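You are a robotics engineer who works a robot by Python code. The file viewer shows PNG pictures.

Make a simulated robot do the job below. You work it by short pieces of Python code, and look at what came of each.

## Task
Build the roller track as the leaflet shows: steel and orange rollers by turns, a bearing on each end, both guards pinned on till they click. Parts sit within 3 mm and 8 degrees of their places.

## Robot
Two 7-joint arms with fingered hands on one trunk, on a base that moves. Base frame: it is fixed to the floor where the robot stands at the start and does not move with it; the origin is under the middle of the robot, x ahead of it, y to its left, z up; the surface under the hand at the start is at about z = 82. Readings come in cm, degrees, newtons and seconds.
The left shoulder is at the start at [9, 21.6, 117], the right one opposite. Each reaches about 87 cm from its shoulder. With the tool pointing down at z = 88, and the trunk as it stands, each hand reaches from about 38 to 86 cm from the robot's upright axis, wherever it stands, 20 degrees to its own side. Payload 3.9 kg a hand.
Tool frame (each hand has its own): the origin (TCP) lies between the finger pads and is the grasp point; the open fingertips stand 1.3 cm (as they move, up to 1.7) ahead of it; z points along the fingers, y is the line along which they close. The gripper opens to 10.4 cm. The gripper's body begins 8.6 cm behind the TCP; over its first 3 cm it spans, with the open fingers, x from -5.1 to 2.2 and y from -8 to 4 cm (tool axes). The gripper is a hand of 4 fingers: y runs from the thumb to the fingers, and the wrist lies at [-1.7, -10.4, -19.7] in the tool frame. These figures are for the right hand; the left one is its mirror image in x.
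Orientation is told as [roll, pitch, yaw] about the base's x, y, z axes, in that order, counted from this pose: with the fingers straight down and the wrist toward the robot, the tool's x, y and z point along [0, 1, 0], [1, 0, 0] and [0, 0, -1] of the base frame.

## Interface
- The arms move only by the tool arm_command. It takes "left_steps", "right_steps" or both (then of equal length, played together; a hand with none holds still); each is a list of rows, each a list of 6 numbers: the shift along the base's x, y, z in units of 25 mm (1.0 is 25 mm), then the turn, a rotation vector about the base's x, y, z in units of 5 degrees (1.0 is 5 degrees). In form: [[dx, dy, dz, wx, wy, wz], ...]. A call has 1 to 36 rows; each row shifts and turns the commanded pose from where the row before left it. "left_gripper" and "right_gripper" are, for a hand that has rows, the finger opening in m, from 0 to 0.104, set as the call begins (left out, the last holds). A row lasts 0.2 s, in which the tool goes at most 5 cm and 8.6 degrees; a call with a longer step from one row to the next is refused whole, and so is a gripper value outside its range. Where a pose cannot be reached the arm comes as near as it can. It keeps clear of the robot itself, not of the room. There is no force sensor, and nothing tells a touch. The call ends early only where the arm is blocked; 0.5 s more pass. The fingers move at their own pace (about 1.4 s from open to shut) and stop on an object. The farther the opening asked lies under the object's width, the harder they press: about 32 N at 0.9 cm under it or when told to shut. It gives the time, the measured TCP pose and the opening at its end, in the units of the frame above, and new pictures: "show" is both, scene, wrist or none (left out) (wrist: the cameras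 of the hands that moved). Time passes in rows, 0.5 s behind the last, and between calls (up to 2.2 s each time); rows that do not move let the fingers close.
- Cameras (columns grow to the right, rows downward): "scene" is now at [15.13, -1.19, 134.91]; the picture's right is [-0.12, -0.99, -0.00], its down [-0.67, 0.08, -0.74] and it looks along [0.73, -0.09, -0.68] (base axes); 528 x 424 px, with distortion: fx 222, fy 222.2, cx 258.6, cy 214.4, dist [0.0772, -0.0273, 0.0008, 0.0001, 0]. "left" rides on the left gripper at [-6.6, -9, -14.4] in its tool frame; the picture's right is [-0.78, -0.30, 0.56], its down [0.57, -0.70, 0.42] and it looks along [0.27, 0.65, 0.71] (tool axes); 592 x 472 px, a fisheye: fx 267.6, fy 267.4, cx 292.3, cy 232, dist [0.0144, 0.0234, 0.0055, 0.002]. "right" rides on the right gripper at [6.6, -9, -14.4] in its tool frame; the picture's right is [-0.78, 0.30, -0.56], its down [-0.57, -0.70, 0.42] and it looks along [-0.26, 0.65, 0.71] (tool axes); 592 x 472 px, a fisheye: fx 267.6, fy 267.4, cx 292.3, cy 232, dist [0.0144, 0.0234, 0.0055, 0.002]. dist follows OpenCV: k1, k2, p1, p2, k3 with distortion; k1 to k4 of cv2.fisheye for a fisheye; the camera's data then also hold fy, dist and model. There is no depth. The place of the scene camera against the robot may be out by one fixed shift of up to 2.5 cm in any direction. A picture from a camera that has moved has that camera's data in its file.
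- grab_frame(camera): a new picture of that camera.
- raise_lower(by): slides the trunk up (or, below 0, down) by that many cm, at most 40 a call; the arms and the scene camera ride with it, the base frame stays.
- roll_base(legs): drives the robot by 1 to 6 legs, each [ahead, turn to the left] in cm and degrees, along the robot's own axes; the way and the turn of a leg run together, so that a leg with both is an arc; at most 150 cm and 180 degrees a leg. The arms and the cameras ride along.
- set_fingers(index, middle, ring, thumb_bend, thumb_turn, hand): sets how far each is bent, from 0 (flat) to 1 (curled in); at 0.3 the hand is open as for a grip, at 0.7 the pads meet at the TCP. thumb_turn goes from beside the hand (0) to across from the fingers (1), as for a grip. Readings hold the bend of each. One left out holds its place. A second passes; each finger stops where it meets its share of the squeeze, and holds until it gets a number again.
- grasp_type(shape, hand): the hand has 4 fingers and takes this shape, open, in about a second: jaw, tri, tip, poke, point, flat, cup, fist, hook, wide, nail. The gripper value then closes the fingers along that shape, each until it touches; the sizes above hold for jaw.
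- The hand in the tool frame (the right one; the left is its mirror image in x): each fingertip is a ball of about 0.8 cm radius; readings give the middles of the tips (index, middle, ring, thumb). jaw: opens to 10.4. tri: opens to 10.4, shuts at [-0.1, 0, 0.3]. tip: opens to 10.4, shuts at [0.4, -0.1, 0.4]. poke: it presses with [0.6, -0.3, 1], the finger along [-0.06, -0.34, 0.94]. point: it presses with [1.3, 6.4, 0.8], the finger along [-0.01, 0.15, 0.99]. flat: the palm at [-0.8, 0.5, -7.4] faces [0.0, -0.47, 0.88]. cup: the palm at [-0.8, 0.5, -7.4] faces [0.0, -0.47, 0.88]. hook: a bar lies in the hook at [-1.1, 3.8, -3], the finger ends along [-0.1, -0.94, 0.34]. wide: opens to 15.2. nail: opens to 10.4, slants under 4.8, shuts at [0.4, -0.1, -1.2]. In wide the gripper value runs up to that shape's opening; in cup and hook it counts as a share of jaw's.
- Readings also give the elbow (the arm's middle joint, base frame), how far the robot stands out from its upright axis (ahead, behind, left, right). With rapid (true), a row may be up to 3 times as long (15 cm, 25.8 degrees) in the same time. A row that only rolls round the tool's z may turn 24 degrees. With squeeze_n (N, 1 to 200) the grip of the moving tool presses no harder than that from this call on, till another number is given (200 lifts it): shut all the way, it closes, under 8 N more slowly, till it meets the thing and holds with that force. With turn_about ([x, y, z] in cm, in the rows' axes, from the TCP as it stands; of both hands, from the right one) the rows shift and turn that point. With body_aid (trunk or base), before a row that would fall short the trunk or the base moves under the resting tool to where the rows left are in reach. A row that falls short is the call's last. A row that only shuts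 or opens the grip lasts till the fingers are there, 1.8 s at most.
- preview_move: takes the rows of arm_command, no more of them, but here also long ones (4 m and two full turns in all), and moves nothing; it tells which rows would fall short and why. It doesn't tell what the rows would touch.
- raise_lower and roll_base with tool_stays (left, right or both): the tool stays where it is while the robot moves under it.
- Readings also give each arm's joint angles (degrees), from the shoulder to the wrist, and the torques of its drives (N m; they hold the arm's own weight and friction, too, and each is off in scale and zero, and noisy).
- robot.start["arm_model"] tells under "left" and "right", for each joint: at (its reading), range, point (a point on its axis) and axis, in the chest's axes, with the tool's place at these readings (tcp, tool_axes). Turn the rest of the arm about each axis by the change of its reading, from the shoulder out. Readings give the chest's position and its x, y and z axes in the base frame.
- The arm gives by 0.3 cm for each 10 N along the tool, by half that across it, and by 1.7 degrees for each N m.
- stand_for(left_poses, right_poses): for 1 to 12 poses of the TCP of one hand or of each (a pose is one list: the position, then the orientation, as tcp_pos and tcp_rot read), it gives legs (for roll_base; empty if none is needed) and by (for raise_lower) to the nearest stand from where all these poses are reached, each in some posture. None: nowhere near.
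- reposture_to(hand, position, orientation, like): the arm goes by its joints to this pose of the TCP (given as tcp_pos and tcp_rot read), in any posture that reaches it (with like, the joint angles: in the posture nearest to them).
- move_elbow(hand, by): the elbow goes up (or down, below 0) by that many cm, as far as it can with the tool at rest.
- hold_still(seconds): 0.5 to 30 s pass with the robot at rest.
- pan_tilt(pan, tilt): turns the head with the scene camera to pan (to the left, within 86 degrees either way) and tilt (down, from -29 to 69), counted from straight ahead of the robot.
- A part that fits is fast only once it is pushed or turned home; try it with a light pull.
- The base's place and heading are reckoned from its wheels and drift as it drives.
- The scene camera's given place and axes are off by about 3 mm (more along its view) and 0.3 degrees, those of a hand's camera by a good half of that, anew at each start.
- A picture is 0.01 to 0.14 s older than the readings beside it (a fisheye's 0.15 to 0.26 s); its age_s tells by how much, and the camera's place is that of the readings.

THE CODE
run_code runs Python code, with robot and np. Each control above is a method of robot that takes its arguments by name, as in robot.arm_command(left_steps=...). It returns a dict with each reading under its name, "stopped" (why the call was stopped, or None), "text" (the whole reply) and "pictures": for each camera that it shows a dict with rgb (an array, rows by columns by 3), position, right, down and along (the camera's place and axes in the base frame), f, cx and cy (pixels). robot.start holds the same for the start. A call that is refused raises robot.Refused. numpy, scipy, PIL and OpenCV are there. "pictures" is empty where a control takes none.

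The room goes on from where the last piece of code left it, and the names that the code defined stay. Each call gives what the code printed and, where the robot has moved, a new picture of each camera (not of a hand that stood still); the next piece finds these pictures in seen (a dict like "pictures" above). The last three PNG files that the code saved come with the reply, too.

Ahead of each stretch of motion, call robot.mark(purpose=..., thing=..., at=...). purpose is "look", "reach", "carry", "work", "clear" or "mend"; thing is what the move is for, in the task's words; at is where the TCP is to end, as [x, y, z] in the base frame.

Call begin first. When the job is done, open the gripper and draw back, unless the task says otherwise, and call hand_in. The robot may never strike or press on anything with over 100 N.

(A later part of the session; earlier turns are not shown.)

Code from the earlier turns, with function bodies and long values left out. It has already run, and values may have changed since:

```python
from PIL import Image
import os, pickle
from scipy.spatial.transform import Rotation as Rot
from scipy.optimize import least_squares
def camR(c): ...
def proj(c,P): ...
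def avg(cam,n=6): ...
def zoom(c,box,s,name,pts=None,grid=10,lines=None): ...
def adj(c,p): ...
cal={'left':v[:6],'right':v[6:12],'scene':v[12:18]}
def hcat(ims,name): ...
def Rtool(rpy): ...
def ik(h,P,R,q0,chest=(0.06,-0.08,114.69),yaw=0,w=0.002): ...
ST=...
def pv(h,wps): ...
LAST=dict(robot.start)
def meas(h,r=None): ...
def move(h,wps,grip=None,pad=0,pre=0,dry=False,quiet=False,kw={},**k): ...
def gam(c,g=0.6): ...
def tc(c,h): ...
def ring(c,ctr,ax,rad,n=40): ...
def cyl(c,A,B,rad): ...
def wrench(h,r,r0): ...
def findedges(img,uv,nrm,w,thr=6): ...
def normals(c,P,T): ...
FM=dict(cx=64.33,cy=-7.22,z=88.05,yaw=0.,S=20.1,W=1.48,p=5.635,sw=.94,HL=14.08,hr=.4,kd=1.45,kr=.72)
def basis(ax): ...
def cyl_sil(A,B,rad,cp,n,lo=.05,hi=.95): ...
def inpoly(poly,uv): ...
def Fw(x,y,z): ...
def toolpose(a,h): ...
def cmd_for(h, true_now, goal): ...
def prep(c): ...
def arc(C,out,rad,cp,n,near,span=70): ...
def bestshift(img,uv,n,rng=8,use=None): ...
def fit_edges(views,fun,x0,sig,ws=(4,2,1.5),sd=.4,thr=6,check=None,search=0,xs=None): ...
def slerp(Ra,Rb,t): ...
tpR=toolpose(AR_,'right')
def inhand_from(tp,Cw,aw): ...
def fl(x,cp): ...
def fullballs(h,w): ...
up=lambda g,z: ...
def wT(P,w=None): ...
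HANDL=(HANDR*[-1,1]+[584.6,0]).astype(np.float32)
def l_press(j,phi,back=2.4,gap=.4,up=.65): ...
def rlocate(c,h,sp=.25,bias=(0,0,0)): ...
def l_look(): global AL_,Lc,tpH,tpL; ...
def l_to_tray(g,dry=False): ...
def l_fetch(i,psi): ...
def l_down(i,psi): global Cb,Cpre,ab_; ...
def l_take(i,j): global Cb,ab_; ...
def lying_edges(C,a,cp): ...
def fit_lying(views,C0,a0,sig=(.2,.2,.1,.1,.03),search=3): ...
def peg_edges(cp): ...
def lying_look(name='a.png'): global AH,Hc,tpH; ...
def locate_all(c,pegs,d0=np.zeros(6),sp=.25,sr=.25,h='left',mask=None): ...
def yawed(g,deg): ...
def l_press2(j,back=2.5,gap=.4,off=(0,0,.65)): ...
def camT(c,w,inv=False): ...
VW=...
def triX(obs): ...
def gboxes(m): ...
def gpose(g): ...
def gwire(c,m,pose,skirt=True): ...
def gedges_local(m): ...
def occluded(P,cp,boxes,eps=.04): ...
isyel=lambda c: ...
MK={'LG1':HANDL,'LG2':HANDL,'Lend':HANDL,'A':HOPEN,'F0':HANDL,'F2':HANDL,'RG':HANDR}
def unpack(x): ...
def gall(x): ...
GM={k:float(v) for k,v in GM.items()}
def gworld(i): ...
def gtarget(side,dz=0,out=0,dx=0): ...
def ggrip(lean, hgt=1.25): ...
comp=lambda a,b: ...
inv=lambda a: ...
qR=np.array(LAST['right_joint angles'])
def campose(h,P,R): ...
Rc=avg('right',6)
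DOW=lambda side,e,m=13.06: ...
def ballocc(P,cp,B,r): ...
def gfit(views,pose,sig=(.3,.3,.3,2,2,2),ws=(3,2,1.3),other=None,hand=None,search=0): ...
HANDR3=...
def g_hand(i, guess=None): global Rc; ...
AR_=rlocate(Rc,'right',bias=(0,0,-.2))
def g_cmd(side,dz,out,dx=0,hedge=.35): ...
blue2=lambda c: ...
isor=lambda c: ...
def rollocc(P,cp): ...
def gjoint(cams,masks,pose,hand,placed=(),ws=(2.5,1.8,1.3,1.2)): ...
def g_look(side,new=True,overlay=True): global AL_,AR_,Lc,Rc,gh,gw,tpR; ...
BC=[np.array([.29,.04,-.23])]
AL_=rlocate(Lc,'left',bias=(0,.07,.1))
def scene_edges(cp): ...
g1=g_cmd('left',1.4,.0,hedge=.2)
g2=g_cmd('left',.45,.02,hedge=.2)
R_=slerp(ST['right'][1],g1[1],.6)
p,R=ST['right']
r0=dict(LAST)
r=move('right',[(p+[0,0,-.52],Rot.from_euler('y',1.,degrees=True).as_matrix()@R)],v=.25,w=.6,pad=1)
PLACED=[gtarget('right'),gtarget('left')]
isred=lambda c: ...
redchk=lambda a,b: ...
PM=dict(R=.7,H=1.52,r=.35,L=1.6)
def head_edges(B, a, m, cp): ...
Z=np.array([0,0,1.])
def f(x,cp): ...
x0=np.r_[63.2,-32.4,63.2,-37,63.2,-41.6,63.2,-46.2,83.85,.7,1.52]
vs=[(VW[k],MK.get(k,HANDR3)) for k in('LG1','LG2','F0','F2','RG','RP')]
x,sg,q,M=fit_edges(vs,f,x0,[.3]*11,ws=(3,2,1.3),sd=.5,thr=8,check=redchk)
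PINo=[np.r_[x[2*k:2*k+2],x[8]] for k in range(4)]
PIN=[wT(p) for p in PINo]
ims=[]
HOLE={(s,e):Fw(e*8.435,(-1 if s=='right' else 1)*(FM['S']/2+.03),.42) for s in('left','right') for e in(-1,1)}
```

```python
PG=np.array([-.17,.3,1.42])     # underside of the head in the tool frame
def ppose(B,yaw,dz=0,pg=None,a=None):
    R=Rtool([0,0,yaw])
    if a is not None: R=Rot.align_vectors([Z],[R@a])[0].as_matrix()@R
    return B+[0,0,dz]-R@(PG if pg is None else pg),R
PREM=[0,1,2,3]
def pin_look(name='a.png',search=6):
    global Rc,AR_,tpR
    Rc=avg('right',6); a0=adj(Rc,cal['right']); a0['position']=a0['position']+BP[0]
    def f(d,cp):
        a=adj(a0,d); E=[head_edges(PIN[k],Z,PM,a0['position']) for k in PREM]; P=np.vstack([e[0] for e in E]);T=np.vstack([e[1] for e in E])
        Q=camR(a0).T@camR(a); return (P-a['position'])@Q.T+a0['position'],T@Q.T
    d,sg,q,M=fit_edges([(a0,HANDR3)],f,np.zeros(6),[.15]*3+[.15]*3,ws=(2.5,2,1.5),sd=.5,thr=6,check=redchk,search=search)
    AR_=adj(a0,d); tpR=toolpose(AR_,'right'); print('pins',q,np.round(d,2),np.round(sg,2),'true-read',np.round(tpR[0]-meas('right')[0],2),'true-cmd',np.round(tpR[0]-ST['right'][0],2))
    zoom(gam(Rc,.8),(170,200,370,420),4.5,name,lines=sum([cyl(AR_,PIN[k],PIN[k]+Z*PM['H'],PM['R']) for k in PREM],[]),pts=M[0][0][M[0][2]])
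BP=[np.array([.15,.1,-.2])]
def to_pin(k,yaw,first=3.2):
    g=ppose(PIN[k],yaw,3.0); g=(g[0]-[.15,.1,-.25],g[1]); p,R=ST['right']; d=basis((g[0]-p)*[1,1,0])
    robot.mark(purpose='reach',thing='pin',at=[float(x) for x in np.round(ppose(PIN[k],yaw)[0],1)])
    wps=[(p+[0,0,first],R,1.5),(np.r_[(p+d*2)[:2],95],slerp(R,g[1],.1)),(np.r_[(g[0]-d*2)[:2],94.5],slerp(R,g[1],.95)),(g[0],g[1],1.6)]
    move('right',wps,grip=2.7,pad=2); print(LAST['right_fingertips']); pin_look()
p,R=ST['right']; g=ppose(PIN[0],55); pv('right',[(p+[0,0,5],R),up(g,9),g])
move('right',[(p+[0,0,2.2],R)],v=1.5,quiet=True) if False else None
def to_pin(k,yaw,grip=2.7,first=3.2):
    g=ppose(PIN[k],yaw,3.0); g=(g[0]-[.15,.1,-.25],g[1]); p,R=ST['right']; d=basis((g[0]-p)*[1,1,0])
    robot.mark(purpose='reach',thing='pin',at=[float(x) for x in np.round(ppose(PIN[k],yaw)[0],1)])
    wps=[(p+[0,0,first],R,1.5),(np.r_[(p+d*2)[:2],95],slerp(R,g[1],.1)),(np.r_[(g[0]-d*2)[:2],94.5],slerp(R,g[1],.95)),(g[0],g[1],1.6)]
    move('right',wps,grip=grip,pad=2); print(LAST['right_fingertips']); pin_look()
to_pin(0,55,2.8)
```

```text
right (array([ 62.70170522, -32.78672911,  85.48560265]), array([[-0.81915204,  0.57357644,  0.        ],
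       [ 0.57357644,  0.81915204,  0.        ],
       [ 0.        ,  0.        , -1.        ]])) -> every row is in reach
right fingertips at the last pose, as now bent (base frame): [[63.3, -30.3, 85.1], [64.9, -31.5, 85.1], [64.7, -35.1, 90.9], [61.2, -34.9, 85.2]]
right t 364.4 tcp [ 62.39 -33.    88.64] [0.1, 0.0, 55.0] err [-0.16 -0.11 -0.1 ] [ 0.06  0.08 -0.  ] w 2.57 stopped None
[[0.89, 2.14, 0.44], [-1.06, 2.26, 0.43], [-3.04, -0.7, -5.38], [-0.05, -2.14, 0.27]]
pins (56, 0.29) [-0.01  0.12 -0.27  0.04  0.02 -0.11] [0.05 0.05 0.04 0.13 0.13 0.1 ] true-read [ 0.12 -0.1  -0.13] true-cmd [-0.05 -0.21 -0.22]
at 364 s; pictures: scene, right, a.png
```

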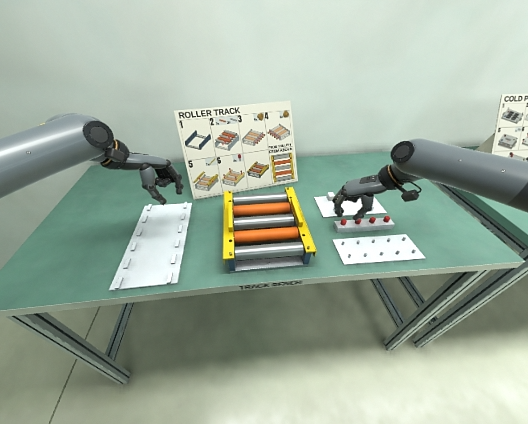

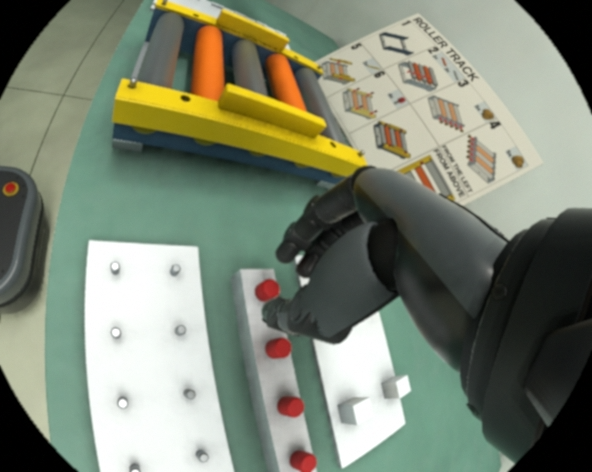

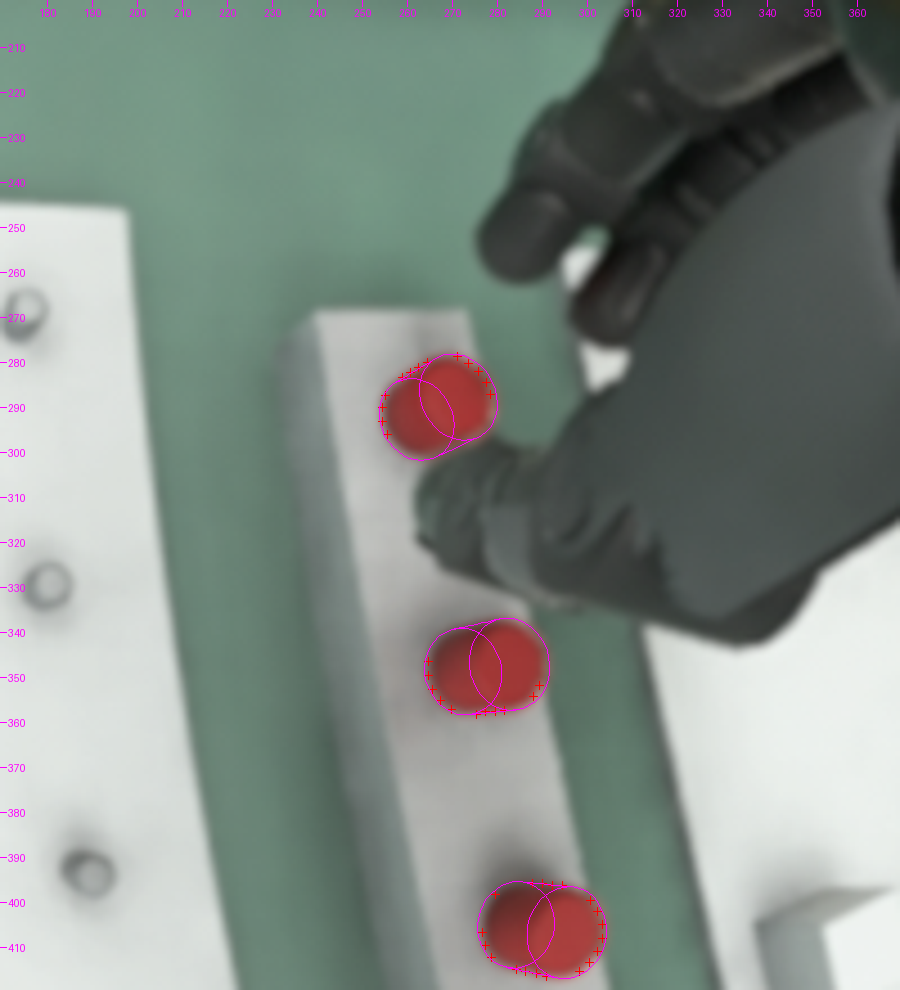

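```python
def pin_down(k,yaw):
    global Pb,pa
    BP[0]=AR_['position']-adj(Rc,cal['right'])['position']
    g=cmd_for('right',tpR,ppose(PIN[k],yaw)); g=(g[0]+.5*(meas('right')[0]-ST['right'][0]),Rtool([0,0,yaw])); r0=dict(LAST)
    r=move('right',[(g[0]+[0,0,1.9],g[1]),g],v=1.,pad=2); print(wrench('right',r,r0)[0])
    pin_look(search=3); Pb,pa=inhand_from(tpR,PIN[k],Z); print('pin in tool',np.round(Pb,2),np.round(pa,3),'want',PG)
pin_down(0,55)
```

```text
right t 366.1 tcp [ 62.51 -32.59  85.64] [0.1, 0.0, 55.0] err [-0.16  0.04 -0.02] [ 0.06  0.08 -0.  ] w 2.57 stopped None
[ 1.3  0.4 -1.2]
pins (44, 0.22) [-0.08  0.07  0.21 -0.06  0.06 -0.03] [0.05 0.04 0.04 0.14 0.14 0.11] true-read [ 0.01 -0.17 -0.2 ] true-cmd [-0.14 -0.13 -0.22]
pin in tool [-0.34  0.38  1.37] [ 0.004  0.001 -1.   ] want [-0.17  0.3   1.42]
at 366 s; pictures: scene, right, a.png
```

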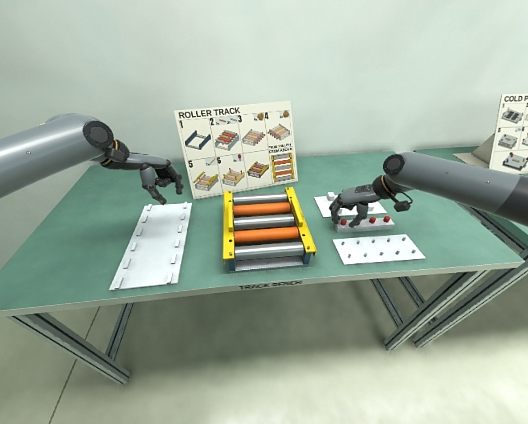

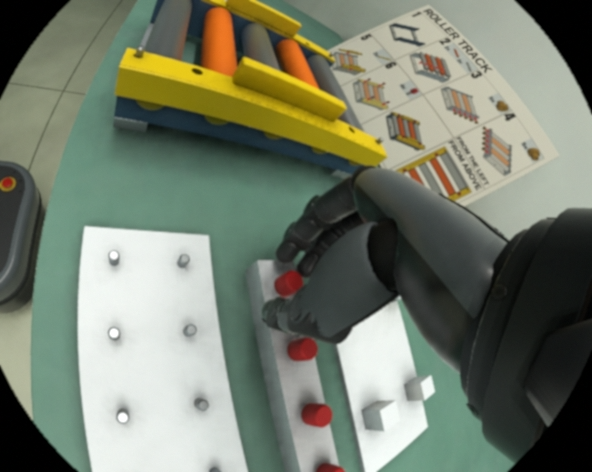

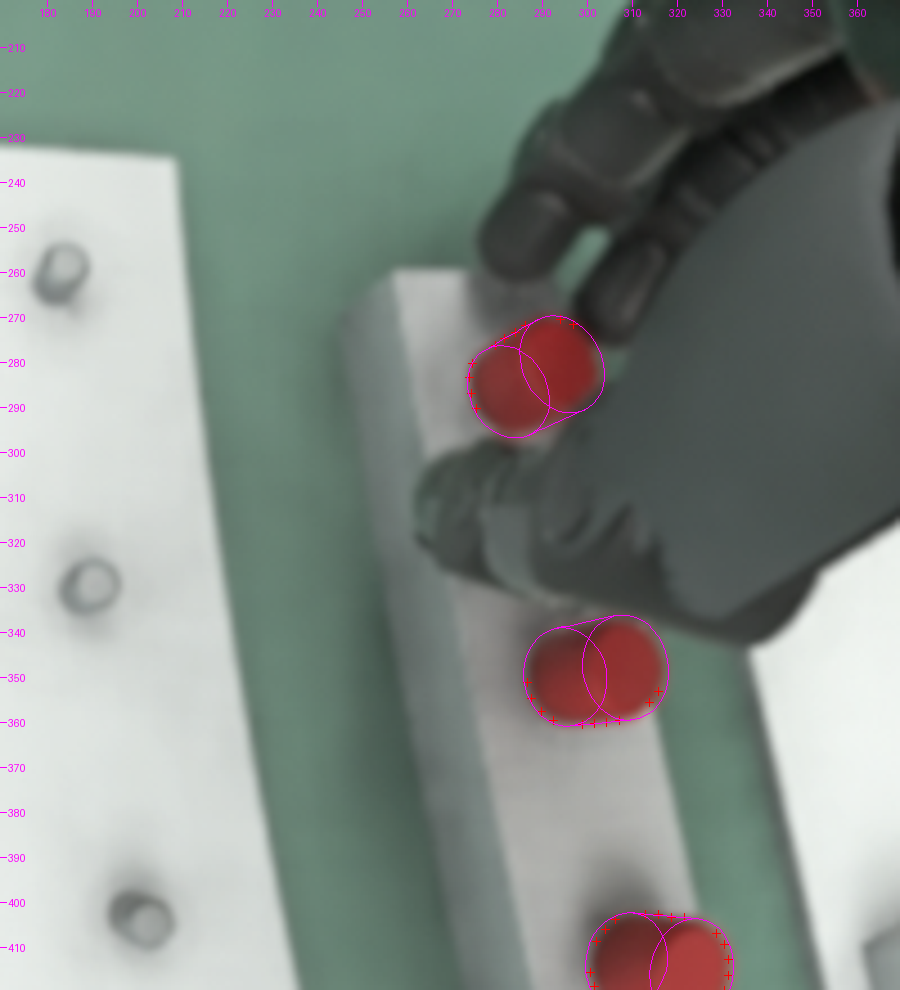

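```python
PG=np.array([-.13,.3,1.42])
def pin_tool(c,B0,a0,sig=(.12,.12,.06,.03,.03),name='c.png',shank=False):
    T=tc(c,'right'); aa=lambda x: basis(a0+np.array([x[3],x[4],0]))
    f=lambda x,cp: head_edges(x[:3],aa(x),PM,cp)
    x,sg,q,M=fit_edges([(T,PMASK)],f,np.r_[B0,0,0],sig,ws=(2.5,2,1.5),sd=.5,thr=4,check=redchk,search=2)
    B,a=x[:3],aa(x); print('pin in hand',np.round(B,2),np.round(a,3),np.round(sg,2),q)
    zoom(gam(c,.6),(245,240,325,320),10,name,lines=cyl(T,B,B+a*PM['H'],PM['R'])+(cyl(T,B,B-a*PM['L'],PM['r']) if shank else []),pts=M[0][0][M[0][2]]); return B,a
PMASK=np.array([[305,270],[298,287],[284,284],[268,288],[258,305],[272,348],[592,472],[592,200]],np.float32)
p,R=ST['right']; corr=R@((Pb-PG)*[1,1,0]); print(corr)
move('right',[(p+corr,R)],v=.5,pad=2)
pin_look(search=3); Pb,pa=inhand_from(tpR,PIN[0],Z); print('pin in tool',np.round(Pb,2))
r=move('right',[],grip=0,pad=1,kw=dict(squeeze_n=20)); print(r['right_fingertips'])
Rc=avg('right',8); B1,a1=pin_tool(Rc,Pb,pa)
```

```text
[ 0.21458237 -0.05211373  0.        ]
right t 367.0 tcp [ 62.69 -32.74  85.75] [0.1, 0.0, 55.0] err [-0.19 -0.06  0.09] [ 0.06  0.08 -0.  ] w 2.57 stopped None
pins (43, 0.19) [ 0.03  0.08  0.08 -0.08 -0.   -0.11] [0.05 0.04 0.04 0.13 0.14 0.11] true-read [ 0.13 -0.04 -0.19] true-cmd [-0.06 -0.1  -0.1 ]
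pin in tool [-0.08  0.22  1.49]
right t 368.7 tcp [ 62.67 -32.76  85.73] [0.1, 0.0, 55.0] err [-0.21 -0.08  0.07] [ 0.06  0.08 -0.  ] w 0.7 stopped None
[[0.75, 1.28, 0.34], [-1.09, 0.94, 0.38], [-2.97, -0.75, -5.98], [-0.01, -1.1, 0.17]]
pin in hand [-0.11  0.41  1.47] [ 0.029  0.013 -1.   ] [0.03 0.05 0.06 0.02 0.03] (13, 0.33)
at 369 s; pictures: scene, right, a.png, c.png
```

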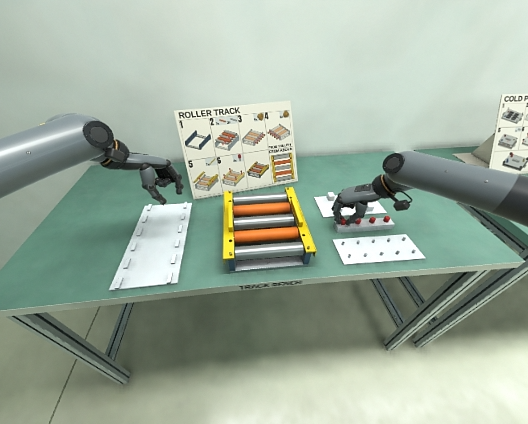

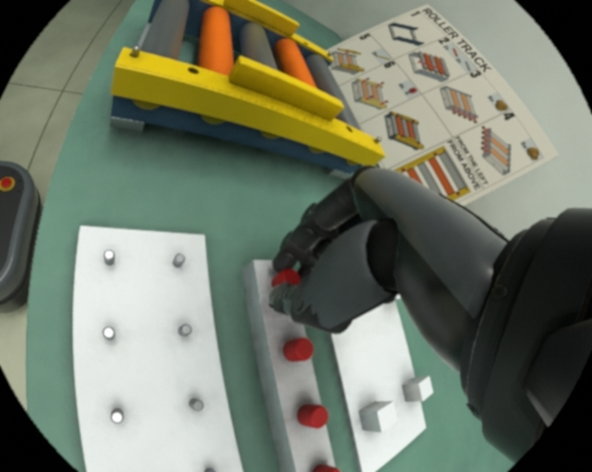

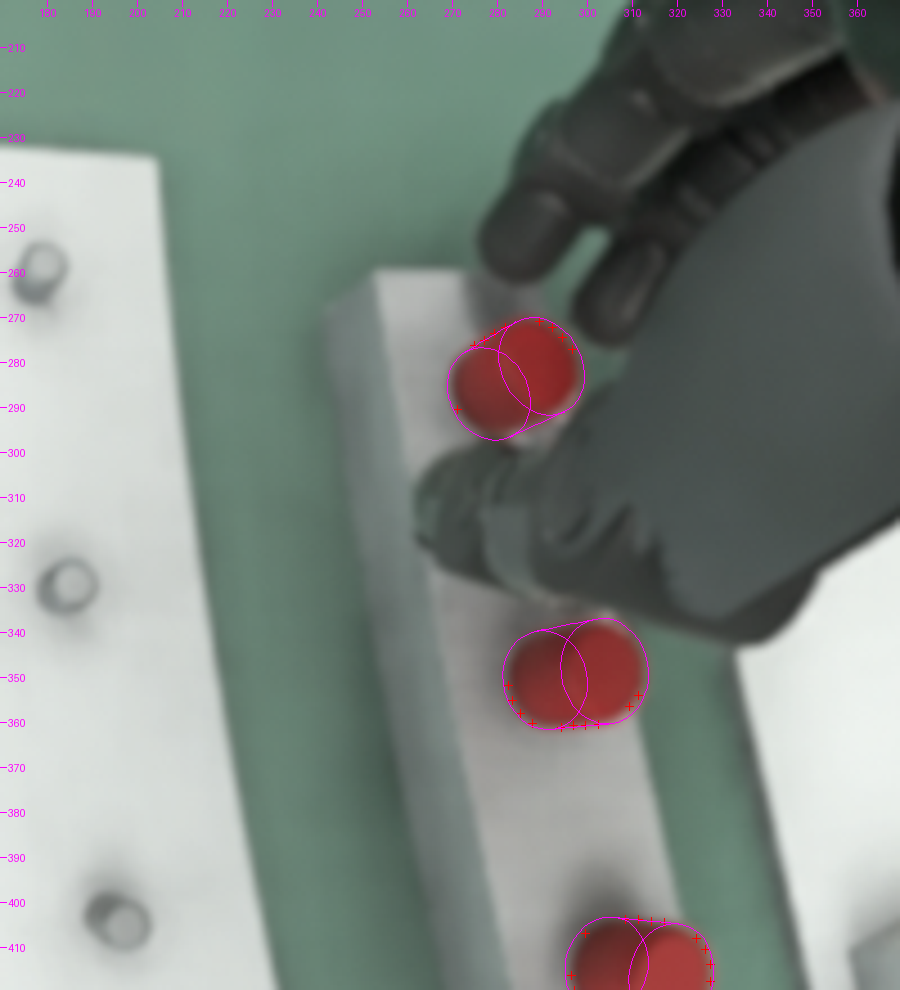

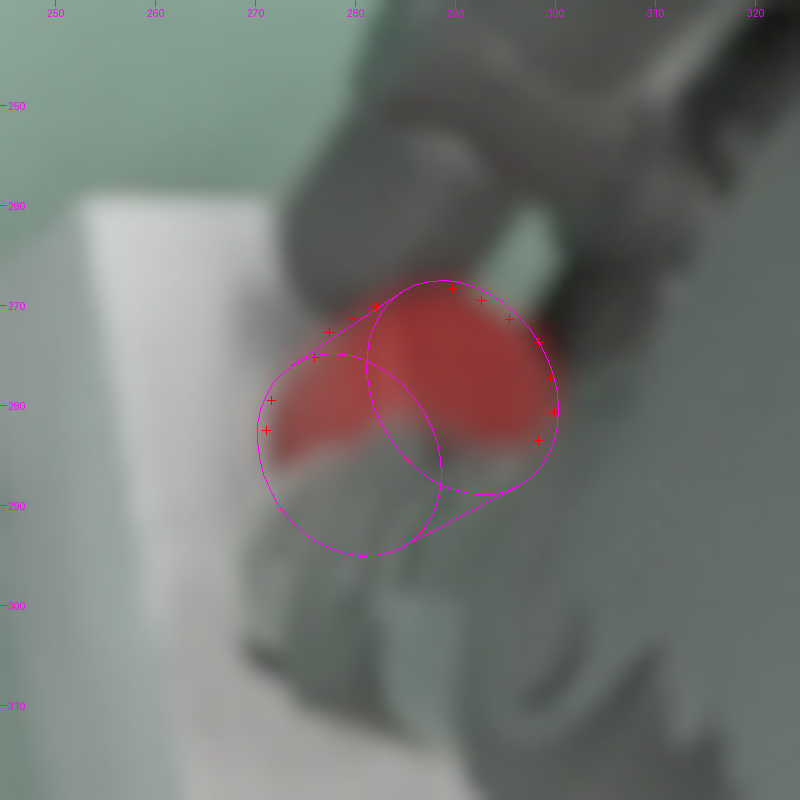

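```python
KEY=('left',-1); YAW=68
robot.mark(purpose='carry',thing='pin',at=[float(x) for x in np.round(ppose(HOLE[KEY],YAW)[0],1)])
p,R=ST['right']; r0=dict(LAST)
r=move('right',[(p+[0,0,2.0],R,.6),(p+[0,0,3.6],R)],v=1.2,pad=2); print(r['right_fingertips'],wrench('right',r,r0)[0])
Rc=avg('right',8); B1,a1=pin_tool(Rc,B1,a1,shank=True)
Lc=avg('left',5); Sc=avg('scene',8); A_=adj(Lc,cal['left']); cx,cy=proj(A_,meas('right')[0])[0].astype(int)
zoom(gam(Lc,.7),(cx-30,cy-25,cx+30,cy+35),12,'a.png')
```

```text
right t 370.7 tcp [ 62.65 -32.8   89.28] [0.1, 0.0, 55.0] err [-0.23 -0.12  0.02] [ 0.06  0.08 -0.  ] w 0.7 stopped None
[[0.75, 1.28, 0.34], [-1.09, 0.94, 0.38], [-3.02, -0.52, -6.46], [-0.01, -1.1, 0.17]] [-3.1  0.9  0.9]
pin in hand [-0.12  0.41  1.47] [ 0.052  0.021 -0.998] [0.03 0.05 0.06 0.02 0.03] (12, 0.3)
at 371 s; pictures: scene, right, c.png, a.png
```

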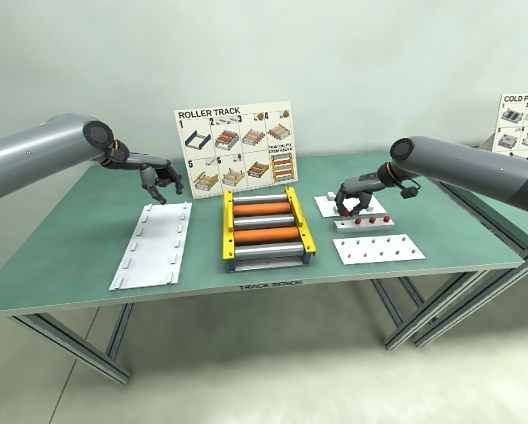

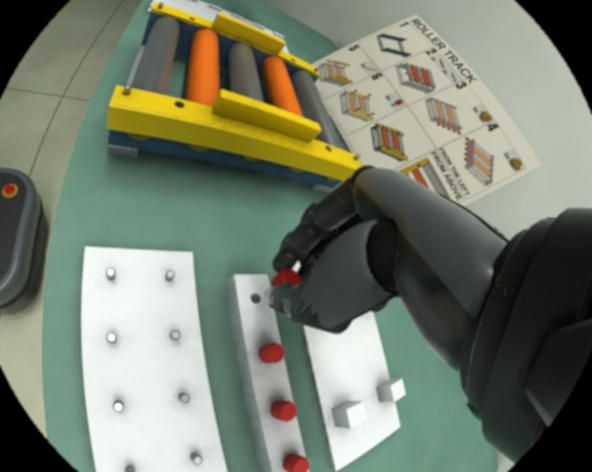

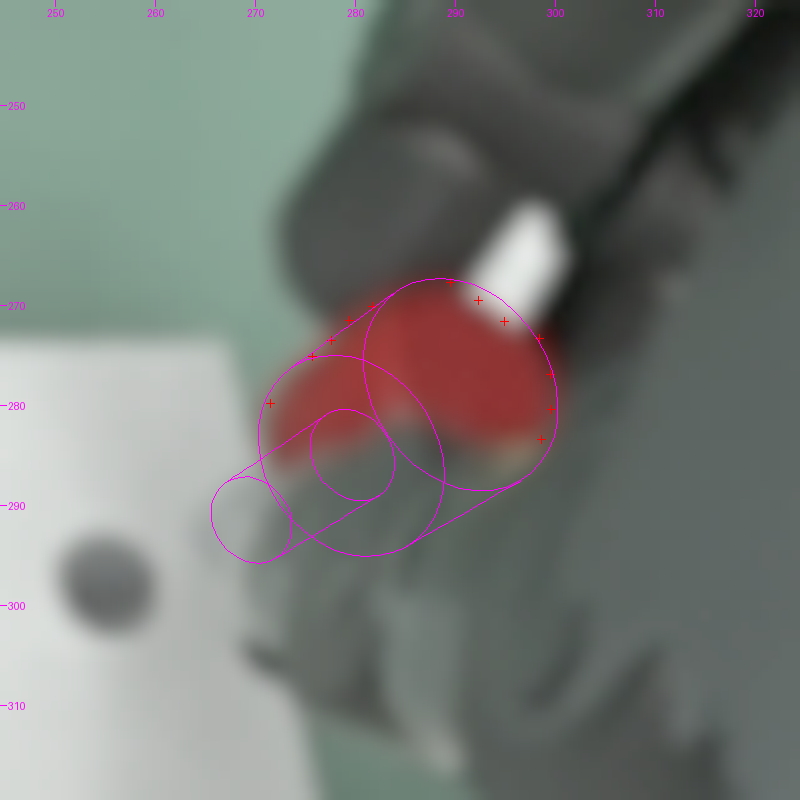

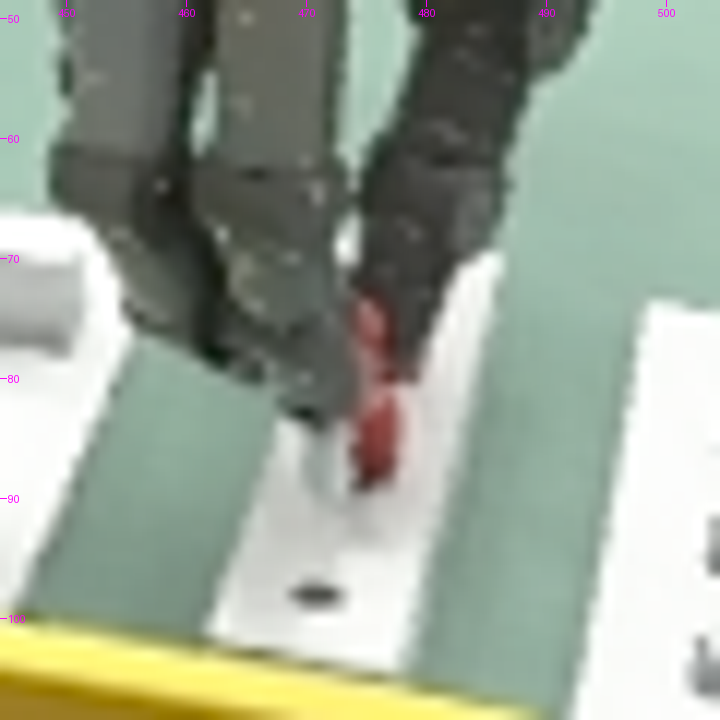

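```python
pin_look_keep=(Rc,Lc,meas('right')); PREM.remove(0)
Pb=np.array([-.12,.39,1.47]); pa=basis([.02,.01,-1])
def pin_carry(key,yaw,hov=3.2):
    g=ppose(HOLE[key],yaw,hov,Pb,pa); g=(g[0]-BH[0],g[1]); p,R=ST['right']; d=basis((g[0]-p)*[1,1,0])
    wps=[(np.r_[(p+d*1.5)[:2],95.8],slerp(R,g[1],.08)),(np.r_[(g[0]-d*1.5)[:2],96.2],slerp(R,g[1],.95)),(g[0],g[1],1.3)]
    r=move('right',wps,pad=2,rnd=2); print(r['right_fingertips'],r['right_joint angles'])
BH=[np.array([.2,0,-.2])]
def locate_scene(c0,mask,hand=None,ws=(3,2,1.3),sp=.2,sr=.2,search=0):
    x=np.zeros(6); sig=np.r_[[sp]*3,[sr]*3]
    bx=[((Fw(0,s*FM['S']/2,0),Rot.from_euler('z',FM['yaw'],degrees=True).as_matrix()),(-14.05,-.75,-6),(14.05,.75,0)) for s in(1,-1)]+[(g,lo,hi) for g in PLACED for lo,hi in gboxes(GM)]
    for it,w in enumerate(ws):
        c=adj(c0,x); P,T,K=scene_edges(c['position']); uv,n=normals(c,P,T)
        vis=~occluded(P,c['position'],bx)&~rollocc(P,c['position'])&(np.hypot(uv[:,0]-292,uv[:,1]-232)<310)&~inpoly(mask,uv)&((P-c['position'])@c['along']>3)&(uv[:,0]>3)&(uv[:,0]<588)&(uv[:,1]>3)&(uv[:,1]<468)
        if hand is not None: B,rr=fullballs('right',1.5); vis&=~ballocc(P,c['position'],hand[0]+B@hand[1].T,rr*1.1)
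        if search and it==0: uv=uv+bestshift(prep(c0),uv,n,search,vis)
        e,ok,ca,cb=findedges(prep(c0),uv,n,w,5); y=isyel(ca)|isyel(cb)
        ok&=vis&np.where(K>=8,y,~y&np.where(K==0,blue2(ca)|blue2(cb),np.where(K==2,isor(ca)|isor(cb),True)))
        def res(x):
            q=((proj(adj(c0,x),P[ok])-e[ok])*n[ok]).sum(1)/np.where(np.isin(K[ok],(1,2)),.9,.5); return np.r_[x/sig,q if search and it==0 else np.sign(q)*1.2*np.sqrt(np.log1p((q/1.2)**2))]
        s=least_squares(res,x,max_nfev=20); x=s.x
    print('scene fit',np.round(x,2),'n',int(ok.sum()),'med',round(np.median(np.abs(s.fun[6:]))*.5,2)); return adj(c0,x)
HANDR4=np.array([[592,195],[480,210],[400,160],[350,160],[300,185],[272,225],[266,262],[262,285],[258,322],[272,345],[340,350],[420,308],[468,412],[515,472],[592,472]],np.float32)
def hole_look(key):
    global Rc,Lc,AR_,AL_,tpR
    Rc=avg('right',8); Lc=avg('left',5); a0=adj(Rc,cal['right']); a0['position']=a0['position']+BC[0]
    AR_=locate_scene(a0,HANDR4,search=4); BC[0]=AR_['position']-adj(Rc,cal['right'])['position']; tpR=toolpose(AR_,'right')
    a1=adj(Lc,cal['left']); a1['position']=a1['position']+[-.05,.1,.07]; AL_=locate_scene(a1,HANDL,tpR)
    print('true-read',np.round(tpR[0]-meas('right')[0],2),'true-cmd',np.round(tpR[0]-ST['right'][0],2))
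def pin_show(key,B=None,a=None,overlay=True):
    B=tpR[0]+tpR[1]@Pb if B is None else B; a=tpR[1]@pa if a is None else a; ims=[]
    for c,hw,sc in((AR_,36,11),(AL_,33,12)):
        cx,cy=proj(c,(B+HOLE[key])/2)[0].astype(int); L=cyl(c,B,B+a*PM['H'],PM['R'])+cyl(c,B,B-a*PM['L'],PM['r'])+[ring(c,HOLE[key],Z,.38)]
        zoom(gam(c,.7),(cx-hw,cy-hw,cx+hw,cy+hw),sc,'b.png',lines=L if overlay else None); ims.append(Image.open('b.png').copy())
    hcat(ims,'a.png'); os.remove('b.png'); print('underside - hole',np.round(B-HOLE[key],2),'tip - hole',np.round(B-a*PM['L']-HOLE[key],2),'tilt',np.round(np.degrees(a[:2]),1))
pin_carry(KEY,YAW); hole_look(KEY); pin_show(KEY)
```

```text
right t 374.4 tcp [55.37  2.42 93.54] [1.2, -0.6, 68.2] err [-0.1   0.14  0.14] [0.05 0.04 0.21] w 0.65 stopped None
[[0.75, 1.28, 0.34], [-1.09, 0.94, 0.38], [-3.06, -0.35, -6.39], [0.11, -1.1, 0.26]] [75.3, 53.2, -72.7, 109.1, 86.2, -47.8, 3.4]
scene fit [-0.05  0.04 -0.06  0.09  0.01 -0.45] n 86 med 0.22
scene fit [-0.08  0.04  0.03  0.14 -0.   -0.21] n 226 med 0.25
true-read [ 0.16 -0.14 -0.37] true-cmd [ 0.06 -0.   -0.24]
underside - hole [-0.15  0.01  3.16] tip - hole [-0.15  0.02  1.56] tilt [ 0.1 -0.3]
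at 374 s; pictures: scene, right, a.png
```

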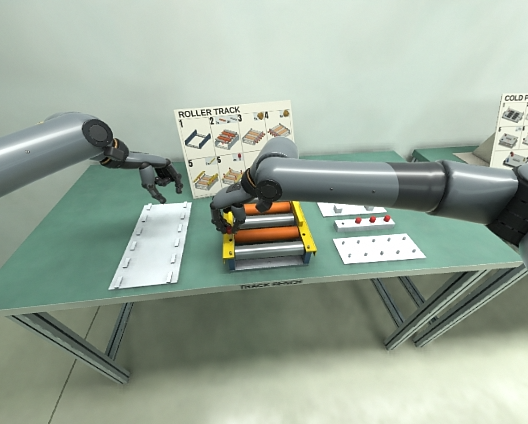

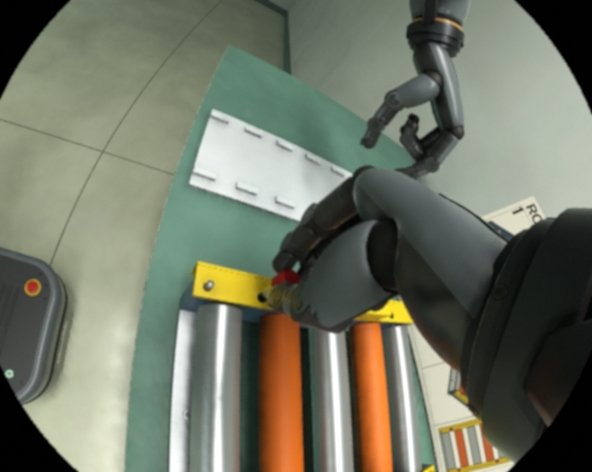

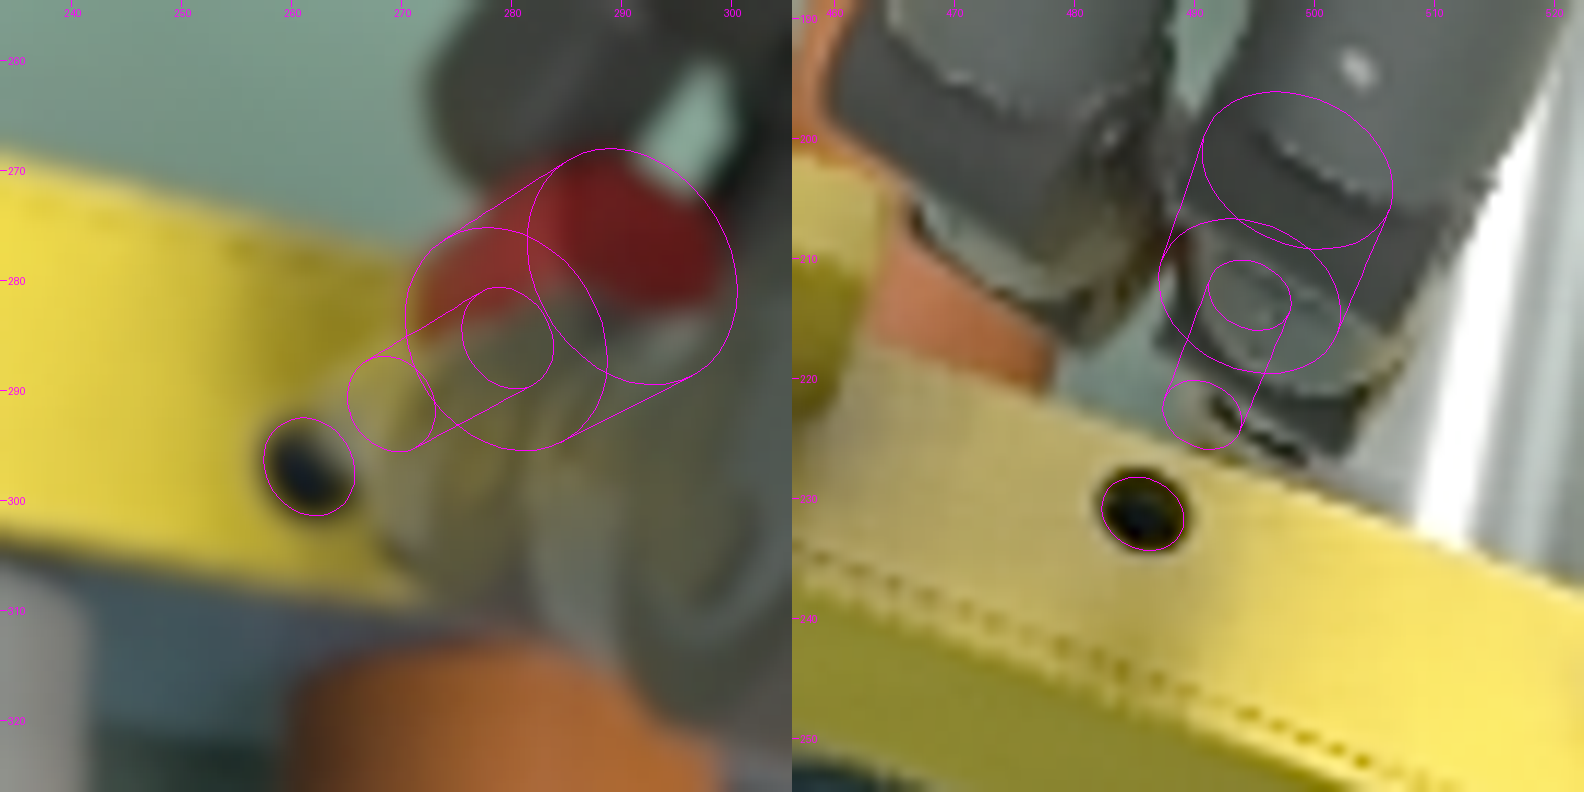

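```python
def chan(c,w,lo=None,hi=None,box=None):
    im=c['rgb'].astype(float)@np.array(w,float); sub=im[box[1]:box[3],box[0]:box[2]]; lo,hi=np.percentile(sub,[1,99]); g=np.clip((im-lo)/(hi-lo),0,1)*255
    return np.repeat(g[...,None],3,2).astype(np.uint8)
ims=[]
bR=(250,275,285,310); bL=(474,210,504,240)
zoom(gam(Rc,.8),bR,20,'b.png',grid=5); ims.append(Image.open('b.png').copy())
zoom(chan(Rc,(0,0,1),box=bR),bR,20,'b.png',grid=5); ims.append(Image.open('b.png').copy())
hcat(ims,'a.png'); ims=[]
zoom(gam(Lc,.8),bL,23,'b.png',grid=5); ims.append(Image.open('b.png').copy())
Rk,Lk,mk=pin_look_keep; A_=adj(Lk,cal['left']); A_['position']=A_['position']+[-.08,.1,.07]; Bk=mk[0]+[.13,-.04,-.19]+mk[1]@Pb
zoom(gam(Lk,1.3),(458,72,488,102),23,'b.png',grid=5,pts=proj(A_,np.array([Bk-Z*l for l in(0,1,1.5,2,2.5)]+[PIN[0]]))); ims.append(Image.open('b.png').copy())
hcat(ims,'c.png'); os.remove('b.png')
```

```text
at 374 s; pictures: a.png, c.png
```

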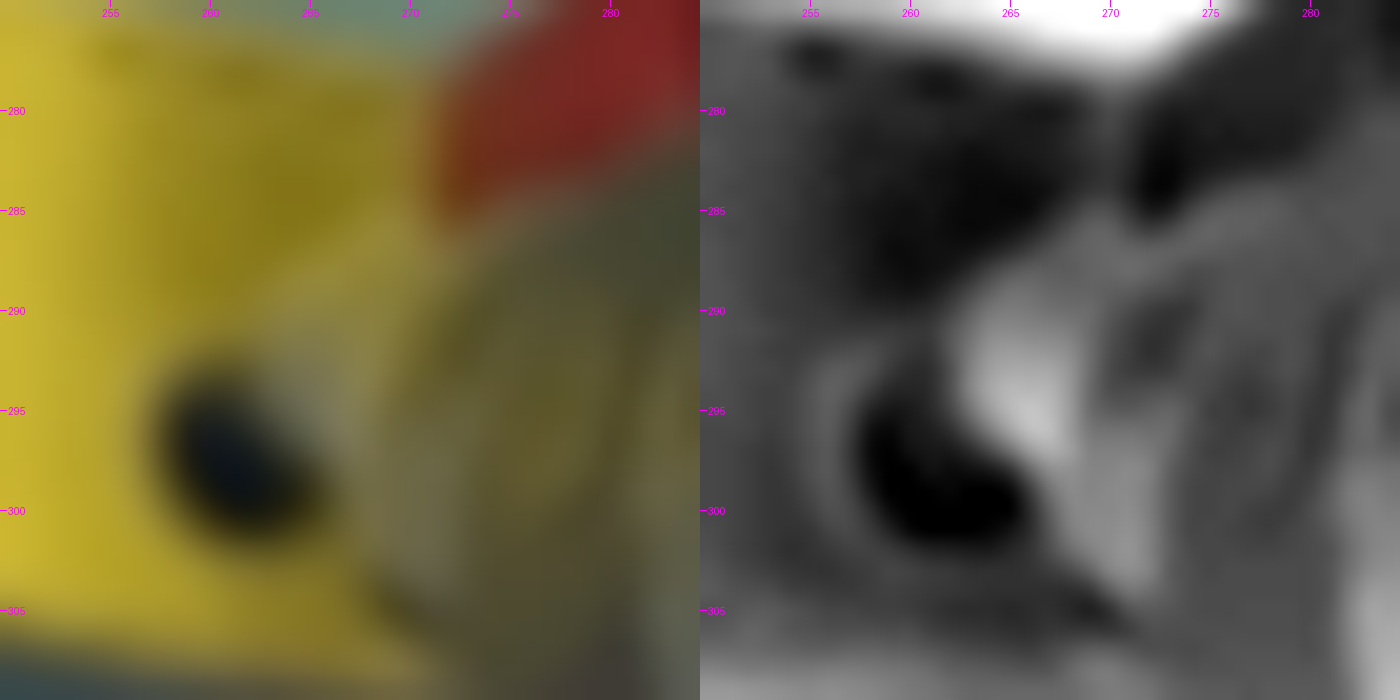

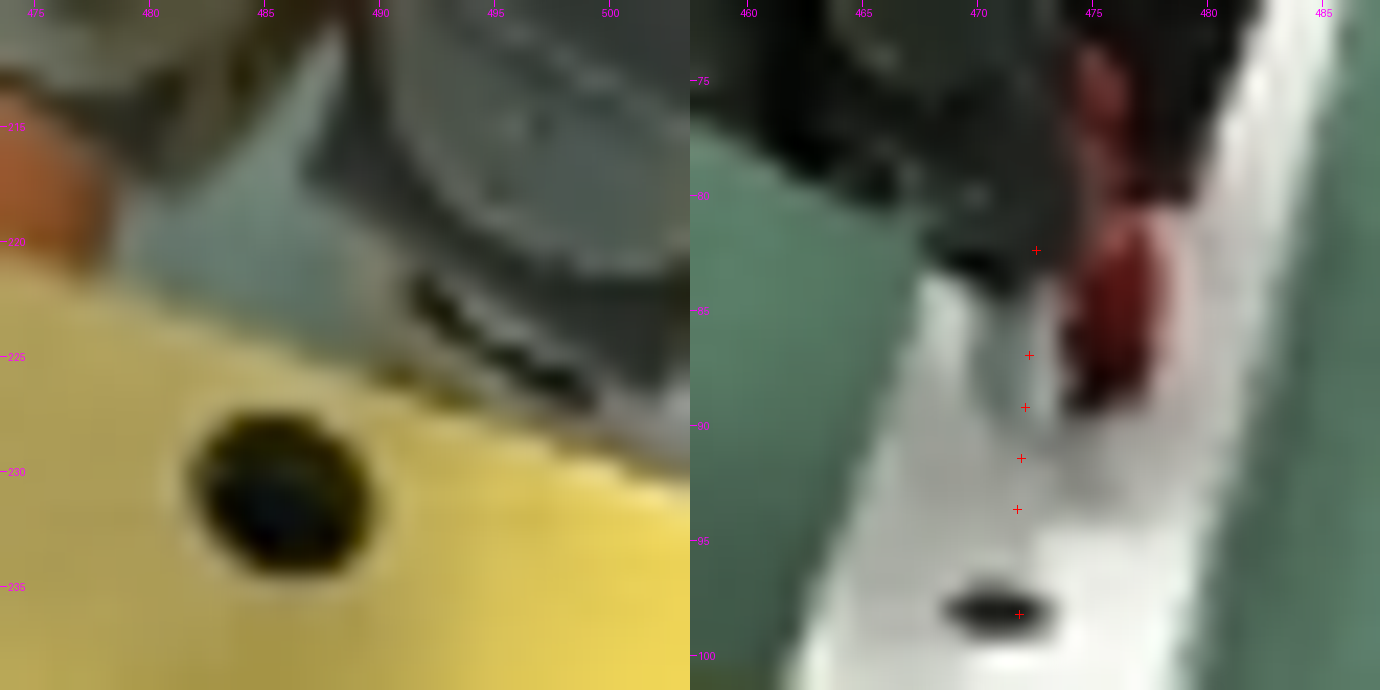

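```python
PM.update(L=1.8,r=.34); Pb=np.array([-.1,.34,1.47]); pa=basis([-.02,.055,-1])
def pin_cmd(key,yaw,dz,hedge=.3,off=(0,0)):
    g=cmd_for('right',tpR,ppose(HOLE[key]+[off[0],off[1],0],yaw,dz,Pb,pa)); return g[0]+hedge*(meas('right')[0]-ST['right'][0]),g[1]
pin_show(KEY)
r=move('right',[pin_cmd(KEY,YAW,2.15)],v=.4,w=1.5,pad=2); hole_look(KEY); pin_show(KEY)
bR=(250,275,285,310); ims=[]
L=cyl(AR_,tpR[0]+tpR[1]@Pb,tpR[0]+tpR[1]@(Pb-pa*PM['L']),PM['r'])+[ring(AR_,HOLE[KEY],Z,.38)]
zoom(chan(Rc,(0,0,1),box=bR),bR,20,'b.png',grid=5,lines=L); ims.append(Image.open('b.png').copy())
zoom(gam(Lc,.8),(474,214,504,244),23,'b.png',grid=5); ims.append(Image.open('b.png').copy()); hcat(ims,'c.png'); os.remove('b.png')
```

```text
underside - hole [-0.18 -0.03  3.16] tip - hole [-0.29 -0.07  1.37] tilt [3.2 1.2]
right t 375.9 tcp [55.35  2.36 92.34] [-1.2, -2.6, 68.2] err [-0.19  0.04 -0.07] [-0.2   0.27  0.11] w 0.65 stopped None
scene fit [ 0.08 -0.11  0.21 -0.01  0.15 -0.2 ] n 77 med 0.25
scene fit [-0.08  0.04 -0.    0.13  0.01 -0.21] n 210 med 0.23
true-read [ 0.3  -0.05 -0.28] true-cmd [ 0.1  -0.01 -0.35]
underside - hole [0.01 0.02 2.08] tip - hole [-0.   -0.    0.28] tilt [0.3 0.6]
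at 376 s; pictures: scene, right, a.png, c.png
```

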